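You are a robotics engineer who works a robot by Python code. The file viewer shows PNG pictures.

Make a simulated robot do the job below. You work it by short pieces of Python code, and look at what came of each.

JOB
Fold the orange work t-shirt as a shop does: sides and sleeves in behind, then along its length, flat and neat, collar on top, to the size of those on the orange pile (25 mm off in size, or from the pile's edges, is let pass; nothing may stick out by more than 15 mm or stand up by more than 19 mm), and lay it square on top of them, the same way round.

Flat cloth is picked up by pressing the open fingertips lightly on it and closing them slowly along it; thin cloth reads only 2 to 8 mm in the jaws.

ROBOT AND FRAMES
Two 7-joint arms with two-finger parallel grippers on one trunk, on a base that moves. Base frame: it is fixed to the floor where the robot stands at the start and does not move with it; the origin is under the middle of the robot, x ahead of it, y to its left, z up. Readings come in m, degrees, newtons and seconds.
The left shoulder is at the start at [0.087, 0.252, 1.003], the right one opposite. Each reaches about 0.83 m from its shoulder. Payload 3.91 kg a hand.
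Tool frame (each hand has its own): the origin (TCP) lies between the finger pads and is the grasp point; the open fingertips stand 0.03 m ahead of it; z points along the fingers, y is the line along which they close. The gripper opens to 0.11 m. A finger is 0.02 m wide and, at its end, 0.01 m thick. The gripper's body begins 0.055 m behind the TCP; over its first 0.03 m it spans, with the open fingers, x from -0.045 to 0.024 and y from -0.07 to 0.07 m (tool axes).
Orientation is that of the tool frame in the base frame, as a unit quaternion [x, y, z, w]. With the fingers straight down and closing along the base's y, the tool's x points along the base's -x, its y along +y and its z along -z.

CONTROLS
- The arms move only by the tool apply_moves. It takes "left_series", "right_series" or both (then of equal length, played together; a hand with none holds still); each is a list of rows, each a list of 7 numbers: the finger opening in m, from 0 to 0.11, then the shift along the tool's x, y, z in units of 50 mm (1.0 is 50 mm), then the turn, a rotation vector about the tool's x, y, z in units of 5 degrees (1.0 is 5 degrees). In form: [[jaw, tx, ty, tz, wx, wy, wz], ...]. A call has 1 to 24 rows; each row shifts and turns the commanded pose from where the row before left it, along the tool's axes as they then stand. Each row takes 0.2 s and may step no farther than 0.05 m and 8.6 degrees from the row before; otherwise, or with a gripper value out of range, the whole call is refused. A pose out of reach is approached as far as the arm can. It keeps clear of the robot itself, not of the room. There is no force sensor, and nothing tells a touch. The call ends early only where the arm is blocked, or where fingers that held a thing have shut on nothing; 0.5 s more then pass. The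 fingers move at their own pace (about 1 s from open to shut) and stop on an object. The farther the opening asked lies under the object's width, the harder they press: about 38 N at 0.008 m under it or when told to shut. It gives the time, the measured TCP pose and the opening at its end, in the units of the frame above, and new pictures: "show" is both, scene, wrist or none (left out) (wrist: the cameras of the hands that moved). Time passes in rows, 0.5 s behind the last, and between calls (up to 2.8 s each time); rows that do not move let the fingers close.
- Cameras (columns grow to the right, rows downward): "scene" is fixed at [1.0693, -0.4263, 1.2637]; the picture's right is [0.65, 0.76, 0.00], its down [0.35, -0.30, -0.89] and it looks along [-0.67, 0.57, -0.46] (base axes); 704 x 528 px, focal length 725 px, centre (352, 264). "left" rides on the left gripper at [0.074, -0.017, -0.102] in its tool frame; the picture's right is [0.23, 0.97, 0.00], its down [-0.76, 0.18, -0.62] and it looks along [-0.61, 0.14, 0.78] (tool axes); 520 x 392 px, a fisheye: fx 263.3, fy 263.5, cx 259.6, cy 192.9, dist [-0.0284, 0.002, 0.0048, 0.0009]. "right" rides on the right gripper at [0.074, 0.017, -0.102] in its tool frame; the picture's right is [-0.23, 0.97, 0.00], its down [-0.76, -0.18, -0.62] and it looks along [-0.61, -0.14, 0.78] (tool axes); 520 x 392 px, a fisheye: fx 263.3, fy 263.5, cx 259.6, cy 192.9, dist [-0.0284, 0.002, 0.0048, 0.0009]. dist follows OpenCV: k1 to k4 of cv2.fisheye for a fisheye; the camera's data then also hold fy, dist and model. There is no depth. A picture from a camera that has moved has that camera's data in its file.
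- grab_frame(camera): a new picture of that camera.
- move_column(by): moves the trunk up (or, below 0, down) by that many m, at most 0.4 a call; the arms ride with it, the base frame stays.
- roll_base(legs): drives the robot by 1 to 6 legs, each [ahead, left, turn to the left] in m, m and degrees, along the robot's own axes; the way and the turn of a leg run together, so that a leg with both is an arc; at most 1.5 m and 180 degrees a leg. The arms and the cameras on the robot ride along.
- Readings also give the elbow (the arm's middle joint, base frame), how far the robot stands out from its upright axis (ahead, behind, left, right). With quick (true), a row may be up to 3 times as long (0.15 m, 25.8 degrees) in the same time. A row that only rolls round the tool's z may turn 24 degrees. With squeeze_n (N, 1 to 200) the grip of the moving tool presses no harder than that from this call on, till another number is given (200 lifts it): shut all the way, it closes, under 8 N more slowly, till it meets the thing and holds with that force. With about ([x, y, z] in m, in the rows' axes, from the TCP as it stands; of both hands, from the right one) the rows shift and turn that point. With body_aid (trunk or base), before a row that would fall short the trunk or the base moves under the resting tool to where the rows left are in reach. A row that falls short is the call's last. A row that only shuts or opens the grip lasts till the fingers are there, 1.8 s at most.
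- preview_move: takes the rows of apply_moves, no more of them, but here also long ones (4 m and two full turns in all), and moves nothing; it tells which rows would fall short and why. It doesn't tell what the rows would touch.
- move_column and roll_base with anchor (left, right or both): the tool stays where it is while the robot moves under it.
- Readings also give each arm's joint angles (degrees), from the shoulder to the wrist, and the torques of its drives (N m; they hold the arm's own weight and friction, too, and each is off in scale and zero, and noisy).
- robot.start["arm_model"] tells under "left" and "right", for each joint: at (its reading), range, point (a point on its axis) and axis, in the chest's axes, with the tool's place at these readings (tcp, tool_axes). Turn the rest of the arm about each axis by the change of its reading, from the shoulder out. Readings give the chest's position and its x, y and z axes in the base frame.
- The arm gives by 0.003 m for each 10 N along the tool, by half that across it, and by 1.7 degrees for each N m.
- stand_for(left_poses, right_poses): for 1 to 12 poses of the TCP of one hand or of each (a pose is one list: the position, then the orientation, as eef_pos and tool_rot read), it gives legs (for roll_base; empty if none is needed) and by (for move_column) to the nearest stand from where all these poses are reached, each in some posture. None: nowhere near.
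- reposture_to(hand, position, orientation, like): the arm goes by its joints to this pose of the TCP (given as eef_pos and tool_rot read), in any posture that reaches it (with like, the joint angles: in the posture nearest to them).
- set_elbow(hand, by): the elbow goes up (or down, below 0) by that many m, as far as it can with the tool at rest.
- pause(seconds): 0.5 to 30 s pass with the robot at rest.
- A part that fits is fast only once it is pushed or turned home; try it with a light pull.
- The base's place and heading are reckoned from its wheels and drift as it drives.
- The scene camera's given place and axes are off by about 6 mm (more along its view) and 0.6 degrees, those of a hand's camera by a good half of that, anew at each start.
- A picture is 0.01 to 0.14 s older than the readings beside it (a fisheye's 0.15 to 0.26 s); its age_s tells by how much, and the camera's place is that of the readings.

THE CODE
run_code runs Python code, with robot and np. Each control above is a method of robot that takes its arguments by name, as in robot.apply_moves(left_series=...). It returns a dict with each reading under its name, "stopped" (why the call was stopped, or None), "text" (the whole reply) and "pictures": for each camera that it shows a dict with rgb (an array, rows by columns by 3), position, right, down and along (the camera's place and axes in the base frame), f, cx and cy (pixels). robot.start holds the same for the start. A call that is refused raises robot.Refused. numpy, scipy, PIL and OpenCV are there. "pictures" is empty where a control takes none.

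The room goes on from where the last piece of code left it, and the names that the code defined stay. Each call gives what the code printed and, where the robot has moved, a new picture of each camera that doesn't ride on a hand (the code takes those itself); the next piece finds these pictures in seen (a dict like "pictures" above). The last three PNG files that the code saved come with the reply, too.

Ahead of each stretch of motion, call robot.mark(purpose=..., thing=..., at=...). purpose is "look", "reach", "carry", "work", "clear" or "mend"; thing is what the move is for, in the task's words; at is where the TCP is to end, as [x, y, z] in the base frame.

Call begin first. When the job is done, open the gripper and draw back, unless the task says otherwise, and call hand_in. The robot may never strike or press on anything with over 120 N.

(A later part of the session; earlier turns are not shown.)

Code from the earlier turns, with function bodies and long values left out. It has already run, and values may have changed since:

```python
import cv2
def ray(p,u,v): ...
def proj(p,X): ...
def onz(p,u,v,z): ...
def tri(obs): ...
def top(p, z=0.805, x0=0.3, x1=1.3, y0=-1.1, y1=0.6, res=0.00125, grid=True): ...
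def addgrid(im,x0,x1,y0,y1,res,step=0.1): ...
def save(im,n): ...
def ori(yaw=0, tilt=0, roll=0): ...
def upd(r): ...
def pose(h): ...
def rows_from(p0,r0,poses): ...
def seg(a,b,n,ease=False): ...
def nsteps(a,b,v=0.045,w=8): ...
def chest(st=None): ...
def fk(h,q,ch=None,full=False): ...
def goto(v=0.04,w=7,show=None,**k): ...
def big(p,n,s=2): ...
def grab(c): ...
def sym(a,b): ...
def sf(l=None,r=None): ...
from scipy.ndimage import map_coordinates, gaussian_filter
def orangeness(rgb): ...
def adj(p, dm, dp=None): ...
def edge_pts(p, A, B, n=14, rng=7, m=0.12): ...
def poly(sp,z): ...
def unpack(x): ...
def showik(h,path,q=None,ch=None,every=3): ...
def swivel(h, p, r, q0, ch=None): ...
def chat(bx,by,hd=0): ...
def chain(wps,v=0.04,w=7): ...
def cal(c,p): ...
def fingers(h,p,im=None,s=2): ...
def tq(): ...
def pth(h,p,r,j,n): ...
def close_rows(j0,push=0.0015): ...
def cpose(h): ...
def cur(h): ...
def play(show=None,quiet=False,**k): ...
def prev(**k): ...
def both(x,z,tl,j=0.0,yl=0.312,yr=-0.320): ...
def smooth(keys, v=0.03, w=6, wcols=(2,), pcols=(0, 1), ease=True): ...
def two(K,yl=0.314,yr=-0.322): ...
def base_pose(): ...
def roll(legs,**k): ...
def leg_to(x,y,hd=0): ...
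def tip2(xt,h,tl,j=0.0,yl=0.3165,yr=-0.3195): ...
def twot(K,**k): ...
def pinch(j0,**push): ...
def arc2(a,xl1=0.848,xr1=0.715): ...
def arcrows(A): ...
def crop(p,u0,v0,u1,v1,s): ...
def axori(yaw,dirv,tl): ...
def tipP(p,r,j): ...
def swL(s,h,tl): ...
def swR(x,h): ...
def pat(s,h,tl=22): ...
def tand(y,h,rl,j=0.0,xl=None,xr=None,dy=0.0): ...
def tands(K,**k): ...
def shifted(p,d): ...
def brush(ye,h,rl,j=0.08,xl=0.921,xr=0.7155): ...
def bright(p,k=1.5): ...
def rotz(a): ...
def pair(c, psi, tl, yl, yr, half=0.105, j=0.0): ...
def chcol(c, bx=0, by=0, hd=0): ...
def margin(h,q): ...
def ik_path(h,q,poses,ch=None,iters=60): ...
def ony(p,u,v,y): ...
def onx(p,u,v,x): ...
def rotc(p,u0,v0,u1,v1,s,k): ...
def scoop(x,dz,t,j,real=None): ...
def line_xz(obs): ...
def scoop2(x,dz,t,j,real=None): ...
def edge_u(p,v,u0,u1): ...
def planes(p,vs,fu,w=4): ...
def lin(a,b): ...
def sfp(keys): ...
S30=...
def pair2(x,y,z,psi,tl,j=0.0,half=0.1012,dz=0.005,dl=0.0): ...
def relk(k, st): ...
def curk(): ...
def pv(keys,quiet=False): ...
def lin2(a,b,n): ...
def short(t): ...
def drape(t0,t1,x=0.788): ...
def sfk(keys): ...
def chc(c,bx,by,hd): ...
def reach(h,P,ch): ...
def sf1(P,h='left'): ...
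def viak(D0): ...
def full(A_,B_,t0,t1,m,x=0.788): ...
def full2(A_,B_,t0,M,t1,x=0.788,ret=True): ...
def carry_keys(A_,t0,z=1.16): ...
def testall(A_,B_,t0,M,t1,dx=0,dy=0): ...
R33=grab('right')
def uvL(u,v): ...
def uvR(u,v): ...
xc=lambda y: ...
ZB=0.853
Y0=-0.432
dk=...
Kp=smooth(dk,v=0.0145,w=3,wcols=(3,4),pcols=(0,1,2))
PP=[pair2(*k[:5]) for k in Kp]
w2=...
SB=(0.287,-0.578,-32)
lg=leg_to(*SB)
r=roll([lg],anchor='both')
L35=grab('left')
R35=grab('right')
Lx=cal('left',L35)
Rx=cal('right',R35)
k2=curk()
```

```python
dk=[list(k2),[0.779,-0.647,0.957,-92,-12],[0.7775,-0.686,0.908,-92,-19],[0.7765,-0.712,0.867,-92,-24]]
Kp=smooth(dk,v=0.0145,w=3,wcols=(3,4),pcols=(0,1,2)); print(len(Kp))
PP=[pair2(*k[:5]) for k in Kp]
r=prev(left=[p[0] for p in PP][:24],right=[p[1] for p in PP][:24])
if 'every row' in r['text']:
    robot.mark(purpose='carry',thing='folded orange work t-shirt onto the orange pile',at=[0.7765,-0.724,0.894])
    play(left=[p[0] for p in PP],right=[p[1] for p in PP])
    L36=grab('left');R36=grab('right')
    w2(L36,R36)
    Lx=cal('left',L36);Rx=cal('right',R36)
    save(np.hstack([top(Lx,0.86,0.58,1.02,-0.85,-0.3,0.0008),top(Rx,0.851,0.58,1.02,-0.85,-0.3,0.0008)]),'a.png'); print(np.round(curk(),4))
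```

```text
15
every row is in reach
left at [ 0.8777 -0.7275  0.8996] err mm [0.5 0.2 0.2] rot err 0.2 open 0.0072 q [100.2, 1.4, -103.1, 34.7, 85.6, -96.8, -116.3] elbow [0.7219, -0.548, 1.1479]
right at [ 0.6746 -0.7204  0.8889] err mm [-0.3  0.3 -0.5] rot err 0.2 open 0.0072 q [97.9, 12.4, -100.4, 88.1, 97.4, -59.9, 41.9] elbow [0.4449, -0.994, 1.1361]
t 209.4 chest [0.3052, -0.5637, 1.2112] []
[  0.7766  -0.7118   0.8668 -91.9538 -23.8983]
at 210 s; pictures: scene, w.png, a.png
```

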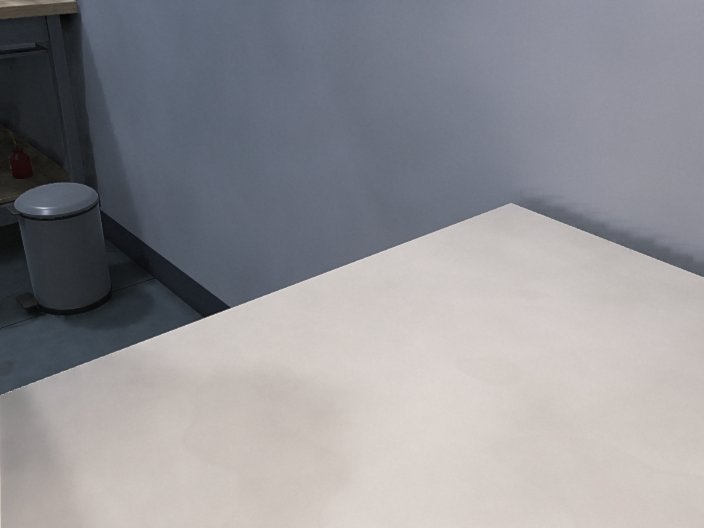

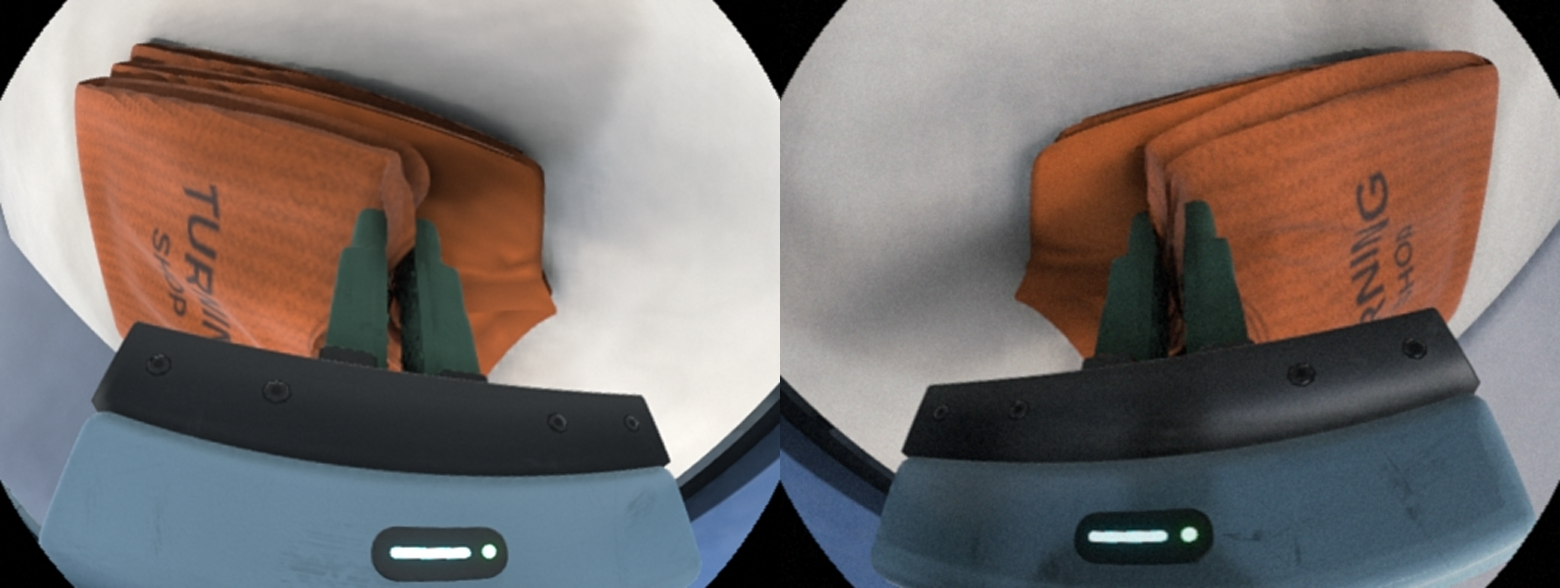

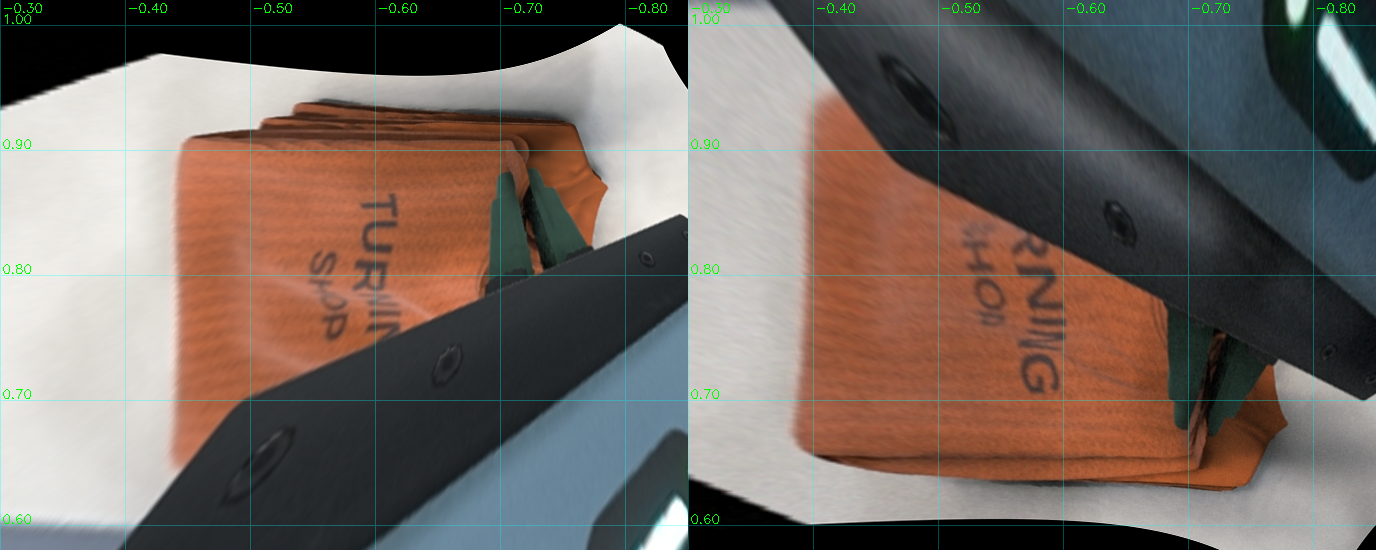

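```python
e1=(0.7763,-0.718,0.865,-92,-24)
P1=[pair2(0.7764,-0.715,0.866,-92,-24),pair2(*e1),pair2(*e1),pair2(*e1,j=0.024)]
rk=[list(e1)+[0.024],[0.7755,-0.745,0.867,-92,-20,0.024],[0.774,-0.785,0.88,-92,-10,0.026],[0.774,-0.80,0.92,-92,-3,0.035],[0.775,-0.78,0.965,-92,-3,0.05]]
Kp=smooth(rk,v=0.011,w=3,wcols=(3,4),pcols=(0,1,2)); print(len(Kp))
P2=[pair2(*k[:5],j=k[5]) for k in Kp]
PP=P1+P2
r=prev(left=[p[0] for p in PP][:24],right=[p[1] for p in PP][:24]); print(len(PP))
if 'every row' in r['text'] and len(PP)<=24:
    play(left=[p[0] for p in P1[:3]],right=[p[1] for p in P1[:3]])
    robot.mark(purpose='clear',thing='folded orange work t-shirt',at=[0.775,-0.782,0.995])
    PP=PP[3:]
    play(left=[p[0] for p in PP],right=[p[1] for p in PP])
    L37=grab('left');R37=grab('right')
    w2(L37,R37)
    Lx=cal('left',L37);Rx=cal('right',R37)
    save(np.hstack([top(Lx,0.86,0.58,1.02,-0.85,-0.3,0.0008),top(Rx,0.851,0.58,1.02,-0.85,-0.3,0.0008)]),'a.png'); print(np.round(curk(),4))
```

```text
18
every row is in reach
22
left at [ 0.8773 -0.7332  0.8979] err mm [0.3 0.5 0.5] rot err 0.2 open 0.0072 q [99.7, -0.8, -103.1, 30.8, 85.3, -96.7, -118.0] elbow [0.7141, -0.5581, 1.1448]
right at [ 0.6745 -0.7259  0.8879] err mm [-0.2  0.8  0.5] rot err 0.0 open 0.0072 q [97.7, 13.0, -100.3, 88.1, 97.5, -60.0, 41.1] elbow [0.4431, -0.9974, 1.1351]
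t 210.3 chest [0.3052, -0.5638, 1.2111] []
left at [ 0.8765 -0.7848  1.0001] err mm [0.4 0.3 0.1] rot err 0.1 open 0.0513 q [109.4, 8.8, -94.6, 48.7, 92.2, -89.7, -110.8] elbow [0.749, -0.514, 1.2048]
right at [ 0.6739 -0.7775  0.9901] err mm [0.1 0.5 0.1] rot err 0.2 open 0.0513 q [114.6, 12.0, -101.1, 93.3, 96.8, -77.7, 50.8] elbow [0.452, -0.995, 1.2309]
t 219.8 chest [0.3056, -0.5641, 1.2106] []
[  0.7753  -0.7796   0.9651 -91.9495  -2.9798]
at 220 s; pictures: scene, w.png, a.png
```

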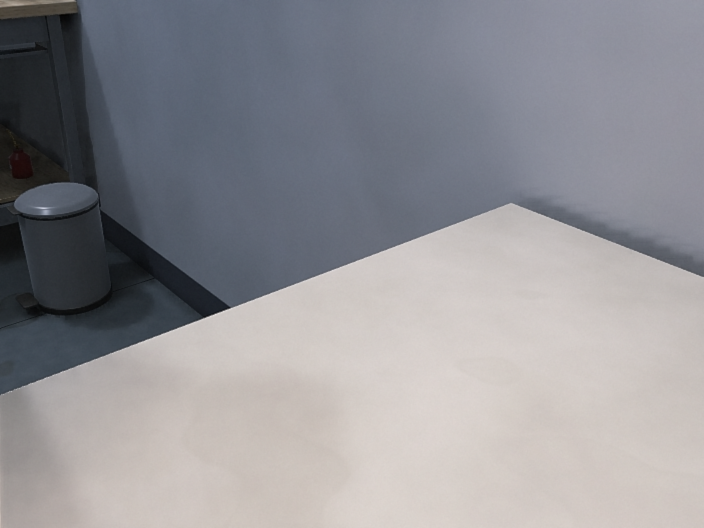

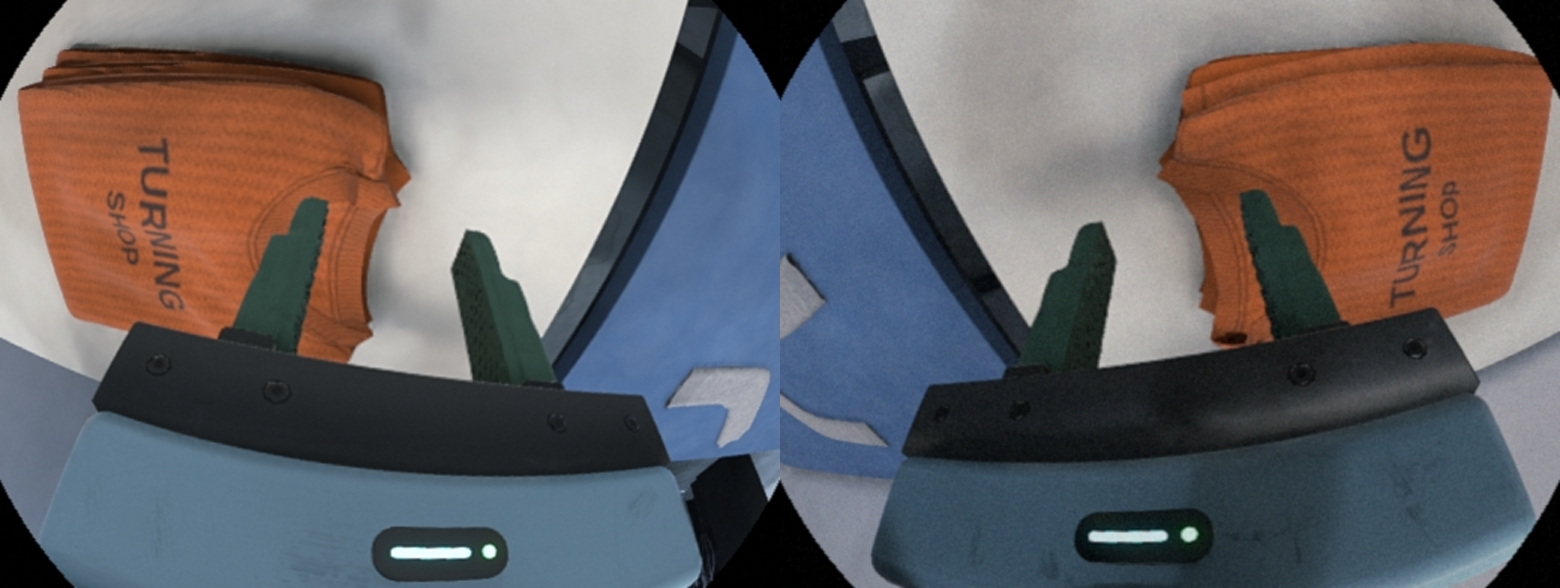

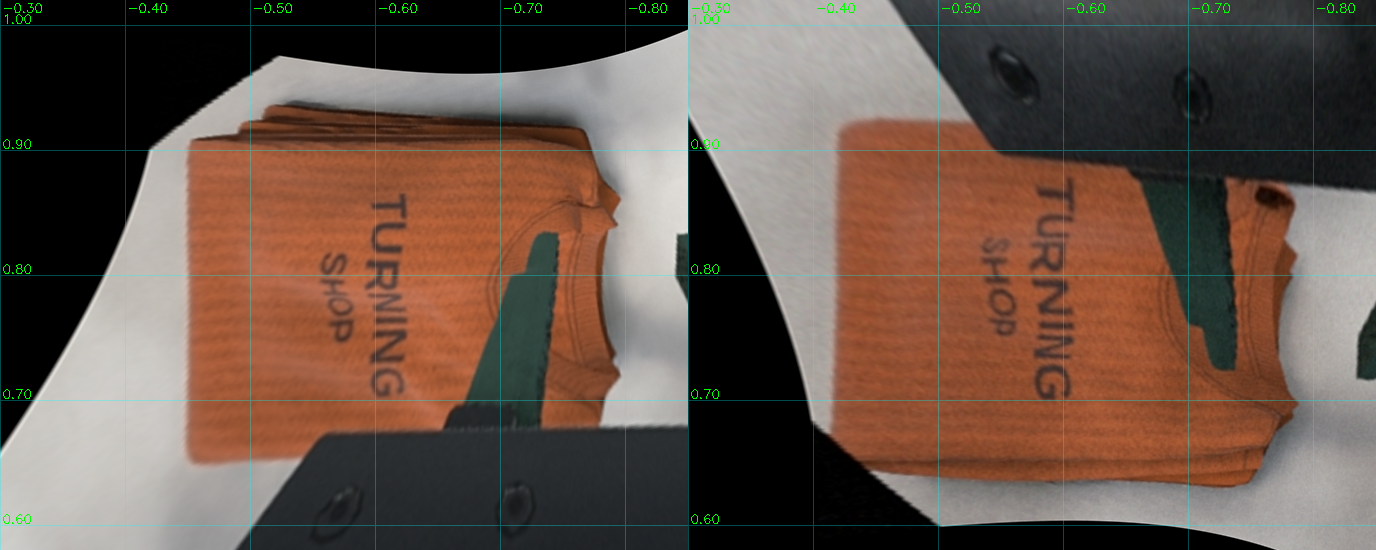

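```python
def zoom(p,u0,u1,v0,v1,f=6,k=1.5):
    im=np.clip(p['rgb'][v0:v1,u0:u1].astype(float)*k,0,255).astype(np.uint8)
    return cv2.resize(im,None,fx=f,fy=f,interpolation=cv2.INTER_CUBIC)
Ls=dict(L37,rgb=np.mean([grab('left')['rgb'] for i in range(4)],0).astype(np.uint8)); Rs=dict(R37,rgb=np.mean([grab('right')['rgb'] for i in range(4)],0).astype(np.uint8))
save(zoom(Ls,160,300,30,170,7),'a.png'); save(zoom(Rs,240,370,130,250,8),'b.png'); save(zoom(Rs,235,375,20,160,7),'c.png')
```

```text
at 220 s; pictures: a.png, b.png, c.png
```

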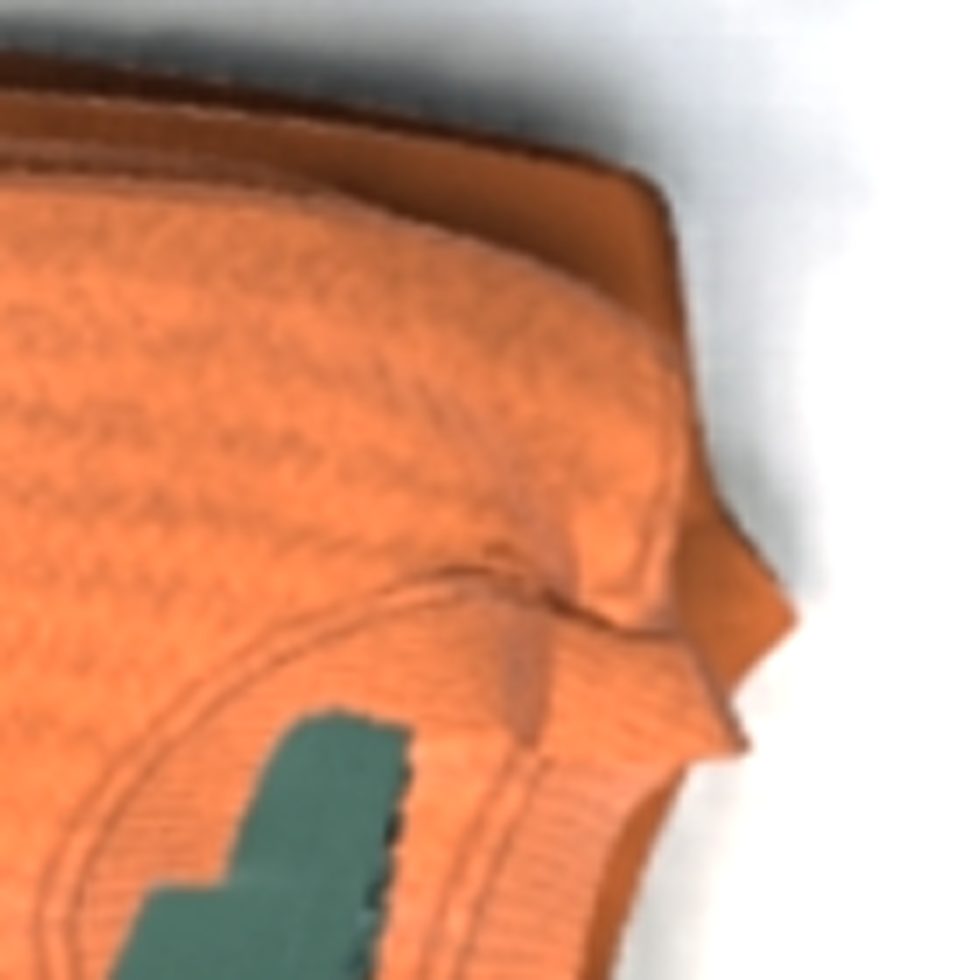

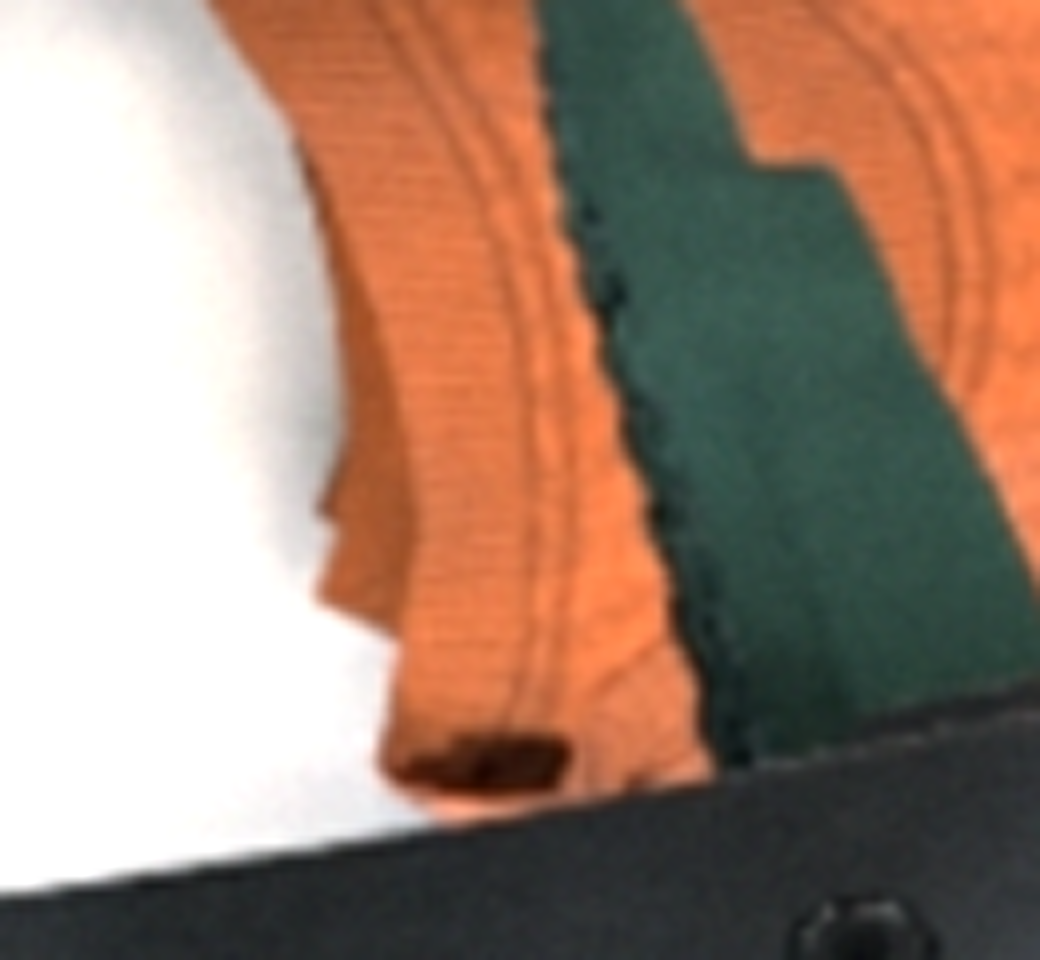

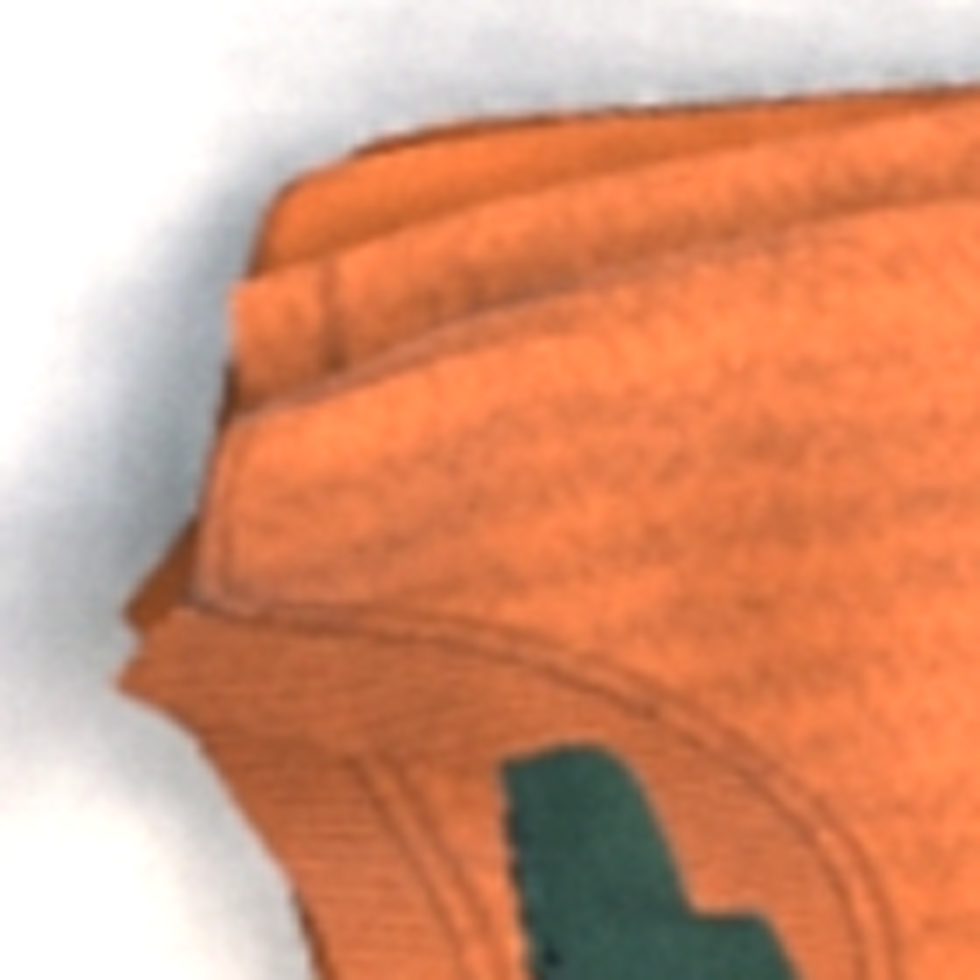

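```python
Lx=cal('left',Ls);Rx=cal('right',Rs)
save(zoom(Ls,180,280,170,255,9),'a.png')
def T2(a,b): return tri([(Lx,a[0]-.5,a[1]-.5),(Rx,b[0]-.5,b[1]-.5)])
print('my far neck',T2((267.1,136.9),(288.1,225.6)))
print('pile far neck',T2((274,118.9),(280,204.8)))
print('my near neck',T2((248.5,224),(251.9,117.6)))
print('far rib junction',T2((160+525/7,30+755/7),(240+565/8,130+742/8)))
# dense stereo on the plane-rectified pictures
def rect(p,z,x0=0.62,x1=0.95,y0=-0.82,y1=-0.40,res=0.0008): return top(p,z,x0,x1,y0,y1,res,grid=False)
save(np.hstack([rect(bright(Lx,1.4),0.86),rect(bright(Rx,1.4),0.851)]),'b.png')
print(Lx['position'],Rx['position'])
```

```text
my far neck (array([ 0.8425, -0.7884,  0.8638]), array([0.0051, 0.0051]))
pile far neck (array([ 0.8452, -0.7947,  0.8181]), array([0.0052, 0.0052]))
my near neck (array([ 0.7009, -0.793 ,  0.8408]), array([0.0045, 0.0045]))
far rib junction (array([ 0.8385, -0.7591,  0.8714]), array([0.0042, 0.0042]))
[ 0.95052874 -0.77531249  1.09642352] [ 0.60175832 -0.76537823  1.09561747]
at 220 s; pictures: a.png, b.png
```

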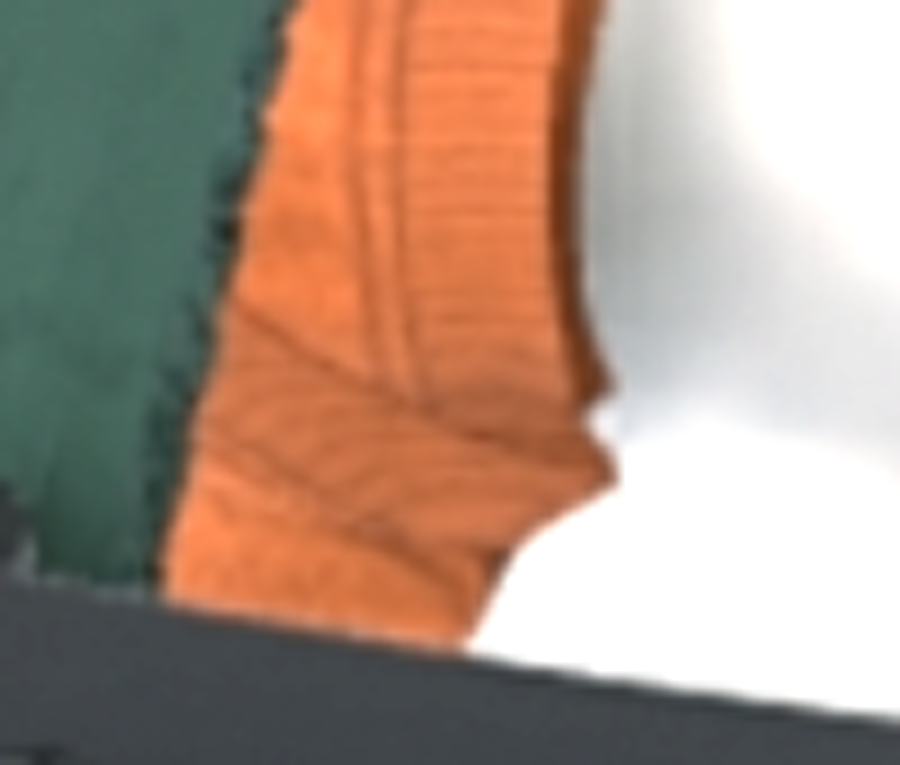

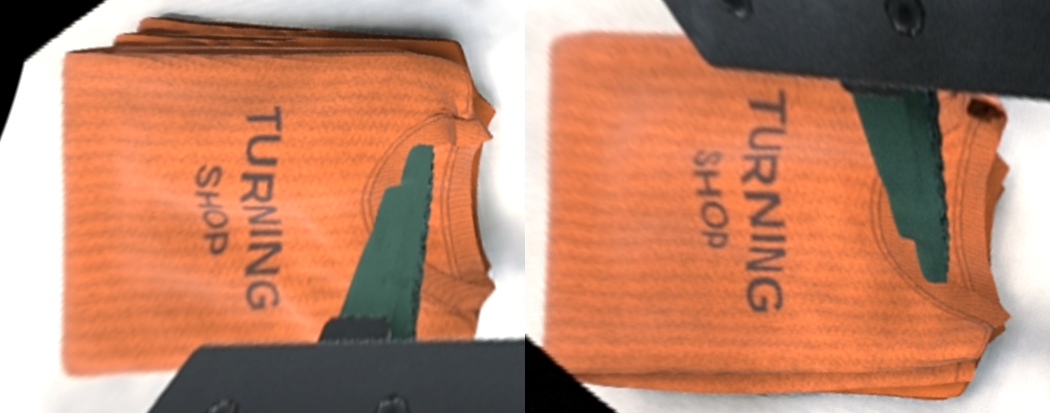

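```python
def gray(p): return p['rgb'].astype(np.float32).mean(2)
def patch(p,g,X,Y,z):
    u,v=proj(p,np.stack([X,Y,np.full_like(X,z)],-1)); return cv2.remap(g,u.astype(np.float32),v.astype(np.float32),cv2.INTER_LINEAR)
def ncc(a,b):
    a=a-gaussian_filter(a,6); b=b-gaussian_filter(b,6); a=a-a.mean(); b=b-b.mean(); return (a*b).sum()/np.sqrt((a*a).sum()*(b*b).sum()+1e-9)
def height(A,B,x,y,w=0.02,dys=np.arange(-0.004,0.026,0.001),zs=np.arange(0.825,0.90,0.001)):
    ga,gb=gray(A),gray(B); X,Y=np.meshgrid(np.arange(x-w,x+w,0.001),np.arange(y-w,y+w,0.001),indexing='ij'); best=(-1,)
    for z in zs:
        a=patch(A,ga,X,Y,z)
        for dy in dys:
            c=ncc(a,patch(B,gb,X,Y+dy,z))
            if c>best[0]: best=(c,z,dy)
    return np.round(best,3)
for x,y in [(0.85,-0.605),(0.81,-0.605),(0.77,-0.605),(0.72,-0.605),(0.80,-0.56),(0.76,-0.56),(0.79,-0.69),(0.83,-0.71)]:
    print(x,y,height(Lx,Rx,x,y))
```

```text
0.85 -0.605 [0.794 0.859 0.011]
0.81 -0.605 [0.593 0.845 0.009]
0.77 -0.605 [0.549 0.861 0.01 ]
0.72 -0.605 [0.766 0.858 0.012]
0.8 -0.56 [0.52  0.866 0.013]
0.76 -0.56 [0.504 0.876 0.017]
0.79 -0.69 [0.36  0.889 0.011]
0.83 -0.71 [ 0.382  0.869 -0.002]
at 220 s; pictures: none, as the robot has not moved
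```

```python
save(zoom(S30,0,280,40,220,4,1.3),'a.png'); save(zoom(L36,200,340,60,200,7,1.6),'b.png'); save(zoom(L35,200,330,30,170,7,1.6),'c.png')
```

```text
at 220 s; pictures: a.png, b.png, c.png
```

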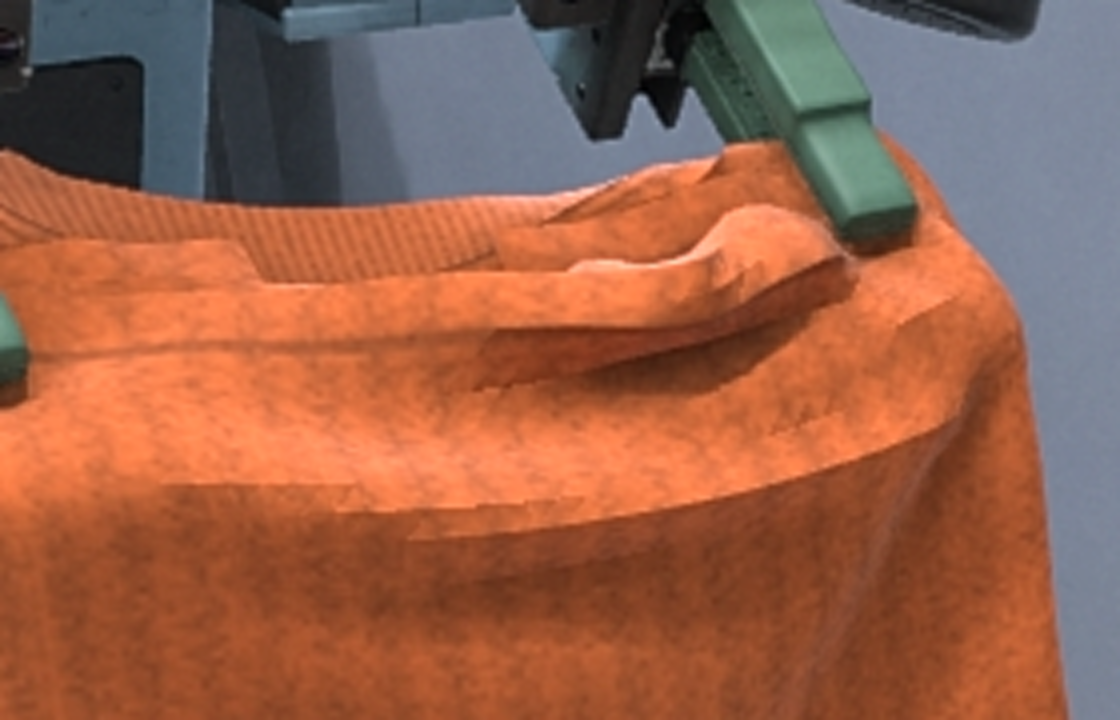

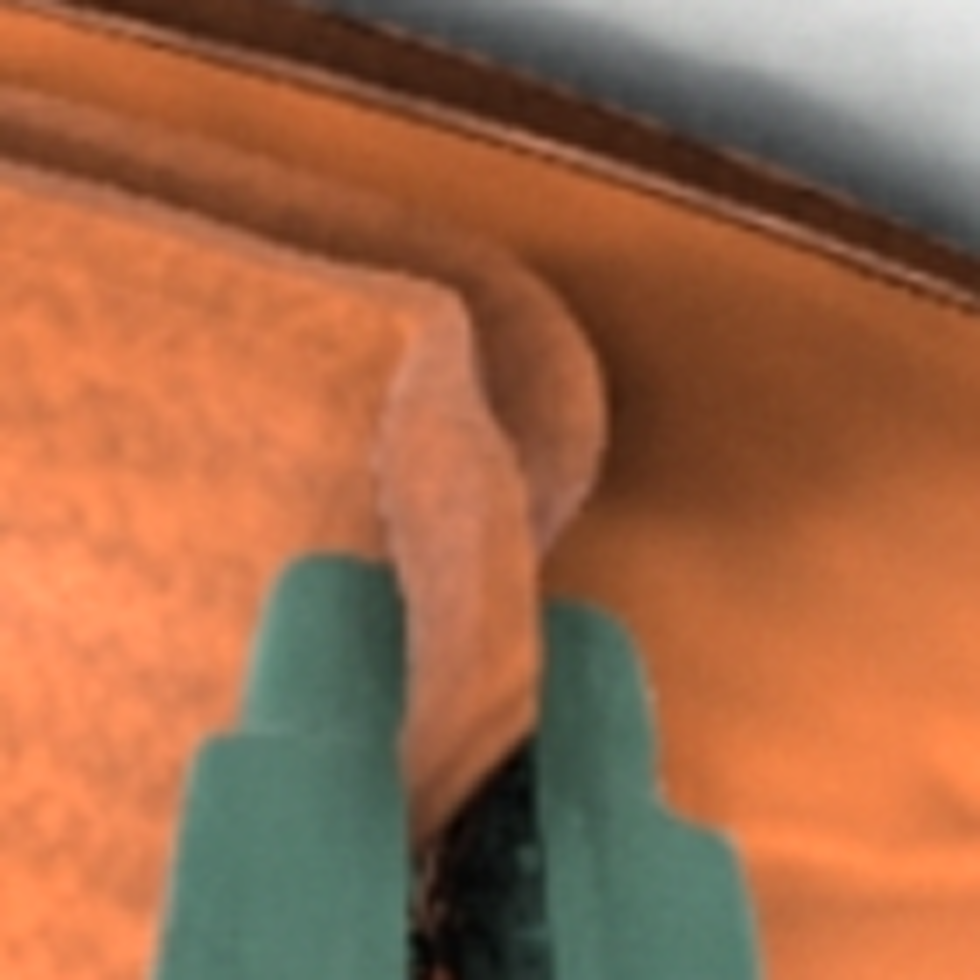

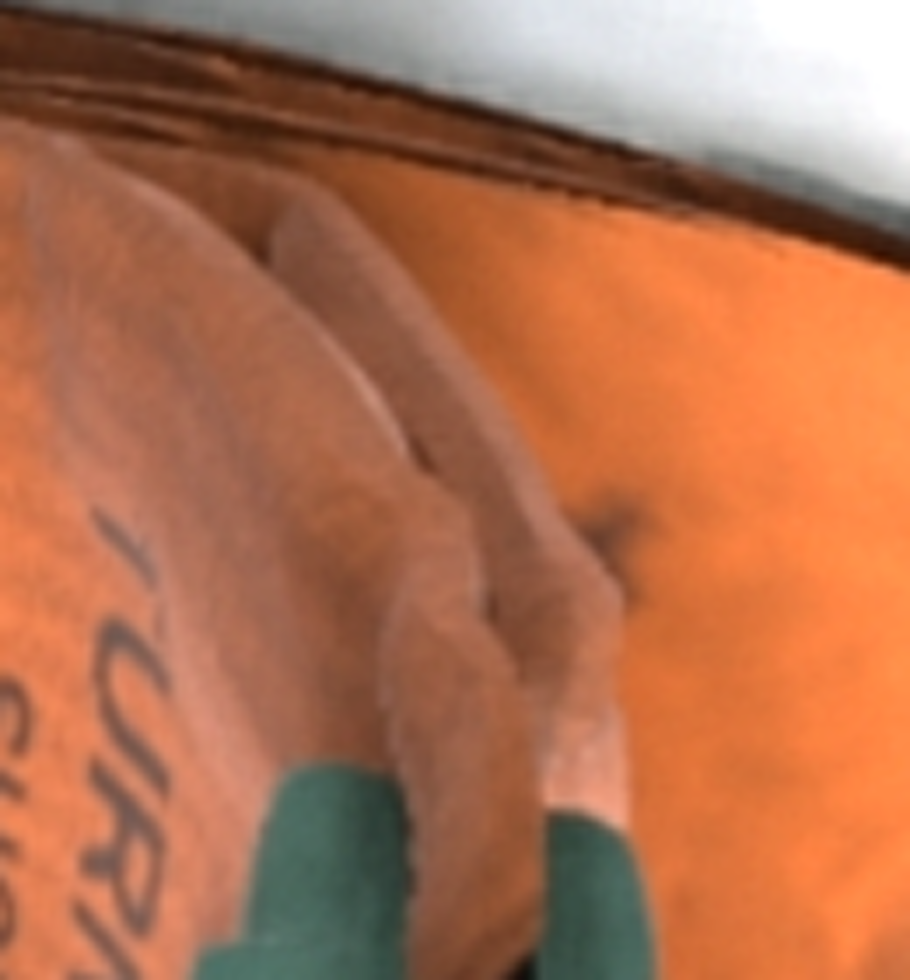

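```python
save(np.hstack([top(cal('right',R37),0.8015,0.3,1.0,-1.3,-0.8,0.0012),top(cal('right',R33),0.8015,0.3,1.0,-1.3,-0.8,0.0012),top(cal('right',R36),0.8015,0.3,1.0,-1.3,-0.8,0.0012)]),'a.png')
print(cal('right',R37)['position'],cal('right',R33)['position'],cal('right',R36)['position'])
```

```text
[ 0.60175832 -0.76537823  1.09561747] [ 0.59411569 -0.4018666   1.29513434] [ 0.601317   -0.74709631  0.99110773]
at 220 s; pictures: a.png
```

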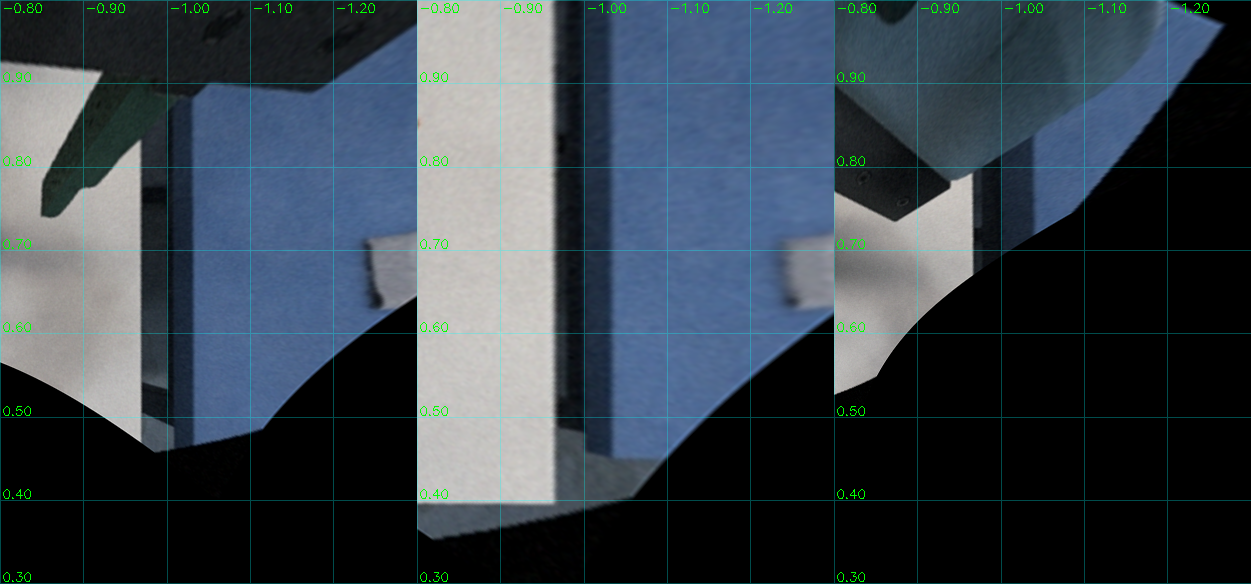

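```python
def rp_(p,psi,tl,j): return (np.array(p,float),rotz(psi)*ori(90,tl),j)
for psi,tl,p in [(-122,-70,(0.775,-0.85,0.868)),(-115,-68,(0.78,-0.85,0.868)),(-110,-65,(0.78,-0.85,0.868))]:
    G=rp_(p,psi,tl,0.014); V=rp_((0.73,-0.85,0.93),(psi-92)/2,tl/2,0.025)
    pth=chain([cur('right'),V,G],0.035,7)
    print(psi,tl,len(pth)); prev(right=pth); showik('right',pth,every=20)
    cam=G[0]+G[1].apply([0.074,0.017,-0.102]); print('cam',cam.round(3))
    c=dict(Rx,position=cam,right=G[1].apply([-0.23,0.97,0]),down=G[1].apply([-0.76,-0.18,-0.62]),along=G[1].apply([-0.61,-0.14,0.78]))
    print([np.round(proj(c,X)) for X in [(0.85,-0.765,0.85),(0.9,-0.76,0.85),(0.70,-0.78,0.845)]])
```

```text
-122 -70 12
every row is in reach
right 0 [ 0.683 -0.79   0.98 ] [ 112.   15. -100.   91.   98.  -74.   48.] elbow [ 0.442 -1.009  1.215] err 0.0001
right 11 [ 0.775 -0.85   0.868] [ 73.  17. -68.  53. 131. -53.  -2.] elbow [ 0.384 -0.989  1.019] err 0.0
cam [ 0.665 -0.887  0.919]
[array([289., 121.]), array([303., 143.]), array([179., -13.])]
-115 -68 11
every row is in reach
right 0 [ 0.685 -0.792  0.978] [ 111.   15. -100.   91.   98.  -74.   47.] elbow [ 0.441 -1.011  1.212] err 0.0002
right 10 [ 0.78  -0.85   0.868] [ 77.  11. -70.  42. 132. -64.  -7.] elbow [ 0.415 -0.971  1.035] err 0.0002
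cam [ 0.676 -0.899  0.922]
[array([293., 132.]), array([307., 158.]), array([192., -16.])]
-110 -65 10
every row is in reach
right 0 [ 0.685 -0.792  0.978] [ 111.   15. -100.   90.   98.  -74.   46.] elbow [ 0.442 -1.01   1.213] err 0.0
right 9 [ 0.78  -0.85   0.868] [ 80.   8. -72.  34. 131. -70. -10.] elbow [ 0.435 -0.957  1.049] err 0.0
cam [ 0.681 -0.905  0.927]
[array([300., 142.]), array([313., 170.]), array([208., -13.])]
at 220 s; pictures: scene
```

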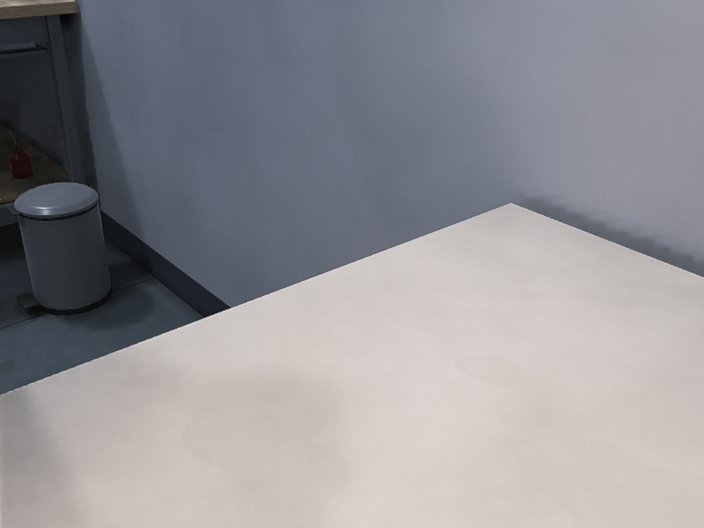

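```python
G=rp_((0.775,-0.852,0.867),-116,-70,0.014)
kk=smooth([[*cur('right')[0],-92,-3,0.05],[0.725,-0.845,0.935,-103,-36,0.028],[0.775,-0.852,0.867,-116,-70,0.014]],v=0.025,w=6,wcols=(3,4),pcols=(0,1,2))
pth=[rp_(k[:3],k[3],k[4],k[5]) for k in kk]; print(len(pth))
r=prev(right=pth)
if 'every row' in r['text']:
    robot.mark(purpose='look',thing='raised shoulder of the folded orange work t-shirt',at=[0.775,-0.852,0.867])
    play(right=pth)
    def avg(c,n=4):
        ps=[grab(c) for i in range(n)]; return dict(ps[-1],rgb=np.mean([p['rgb'] for p in ps],0).astype(np.uint8))
    R38=avg('right'); big(R38,'a.png')
    im=zoom(R38,220,370,0,200,6,1.7); save(np.ascontiguousarray(np.rot90(im)),'b.png')
```

```text
14
every row is in reach
right at [ 0.775  -0.8516  0.8673] err mm [0.  0.4 0.3] rot err 0.2 open 0.0152 q [75.0, 12.7, -68.7, 43.6, 133.0, -63.1, -7.5] elbow [0.406, -0.9741, 1.029]
t 223.1 chest [0.3056, -0.5638, 1.2108] []
at 223 s; pictures: scene, a.png, b.png
```

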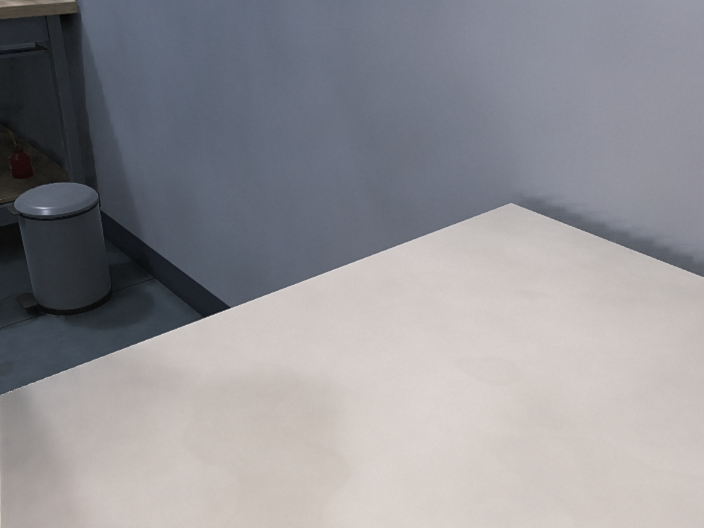

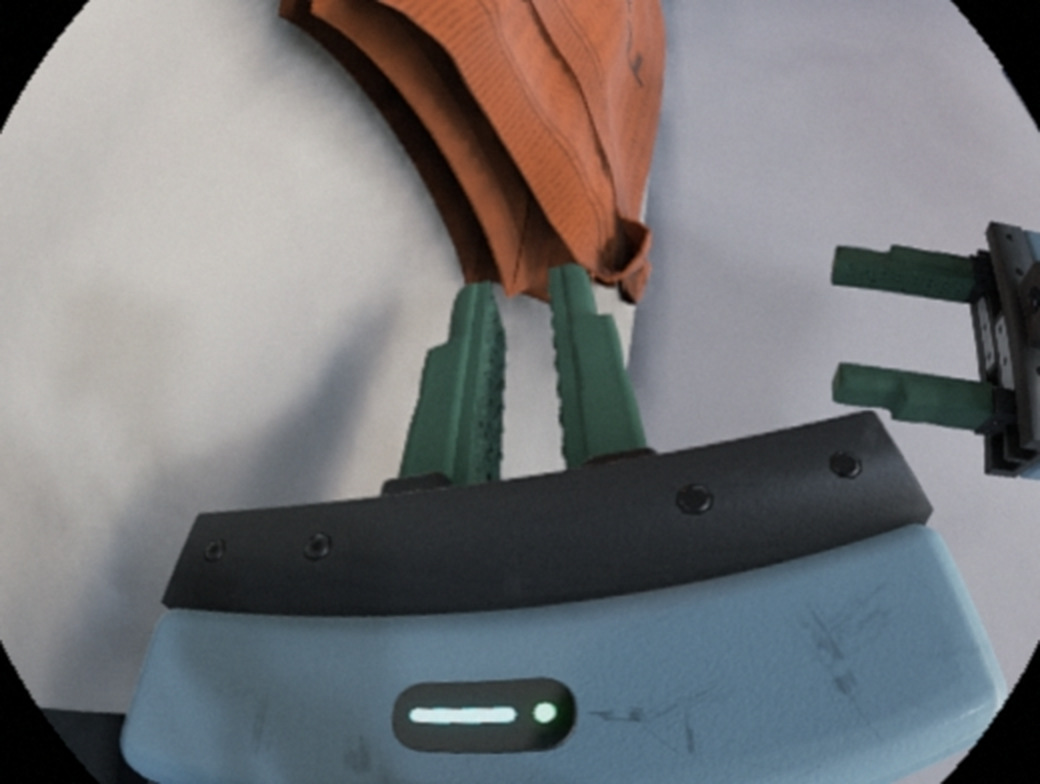

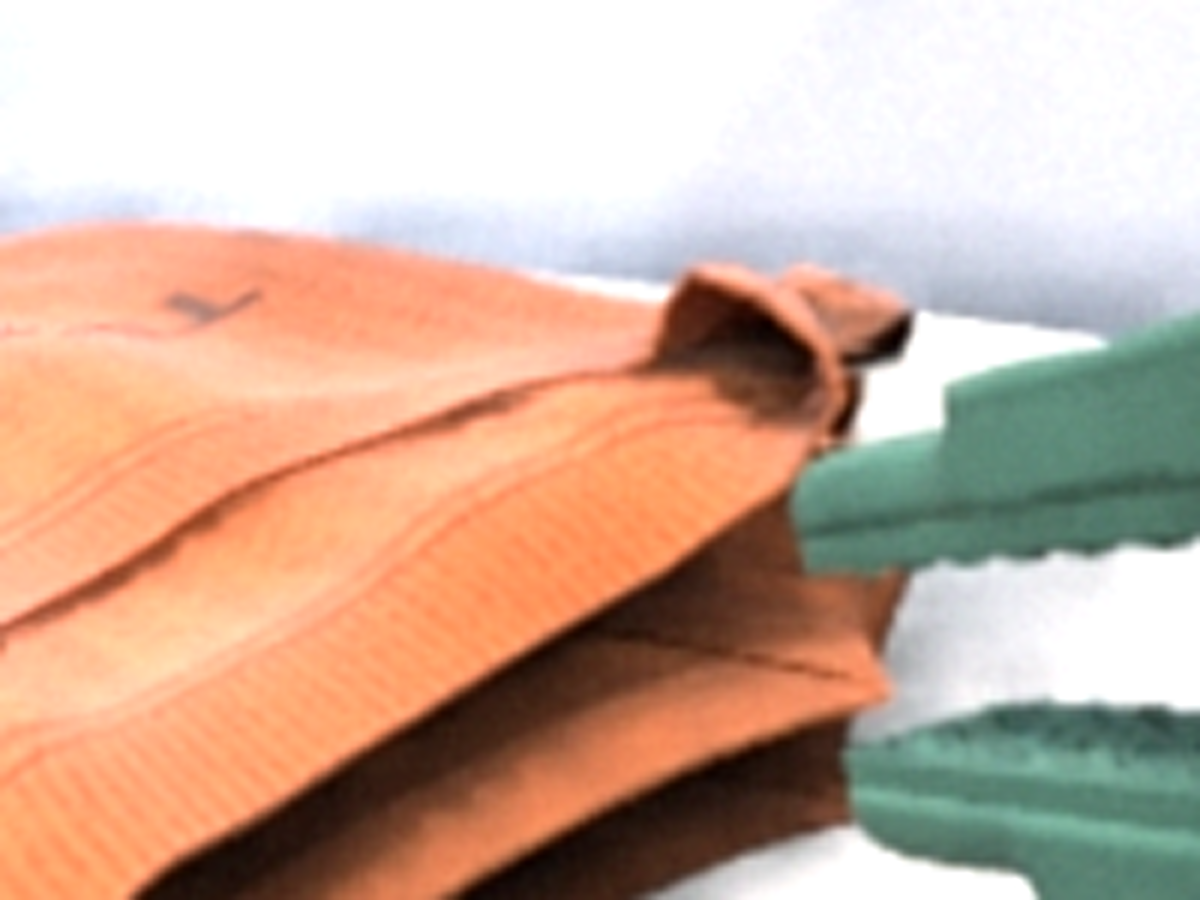

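```python
def vview(p,target,f=1500,W=1100,H=700,k=1.0,gam=1.0):
    a=np.array(target,float)-p['position']; a/=np.linalg.norm(a); rt=np.cross(a,[0,0,1]); rt/=np.linalg.norm(rt); dn=np.cross(a,rt)
    U,V=np.meshgrid(np.arange(W)-W/2,np.arange(H)-H/2)
    X=p['position']+a+U[...,None]/f*rt+V[...,None]/f*dn
    u,v=proj(p,X); im=cv2.remap(p['rgb'],u.astype(np.float32),v.astype(np.float32),cv2.INTER_CUBIC)
    im=(np.clip(im/255*k,0,1)**gam*255).astype(np.uint8)
    return dict(rgb=im,position=p['position'],along=a,right=rt,down=dn,f=f,cx=W/2,cy=H/2)
R38c=cal('right',R38); L38=avg('left'); L38c=cal('left',L38)
VR=vview(R38c,(0.83,-0.76,0.85),1500,gam=0.6); save(VR['rgb'],'a.png')
tp=top(bright(L38c,1.3),0.87,0.74,0.95,-0.84,-0.64,0.00022); save(tp,'b.png')
print(R38c['position'],L38c['position'])
```

```text
[ 0.66915383 -0.9047266   0.9169046 ] [ 0.9505306  -0.77521365  1.09662331]
at 223 s; pictures: a.png, b.png
```

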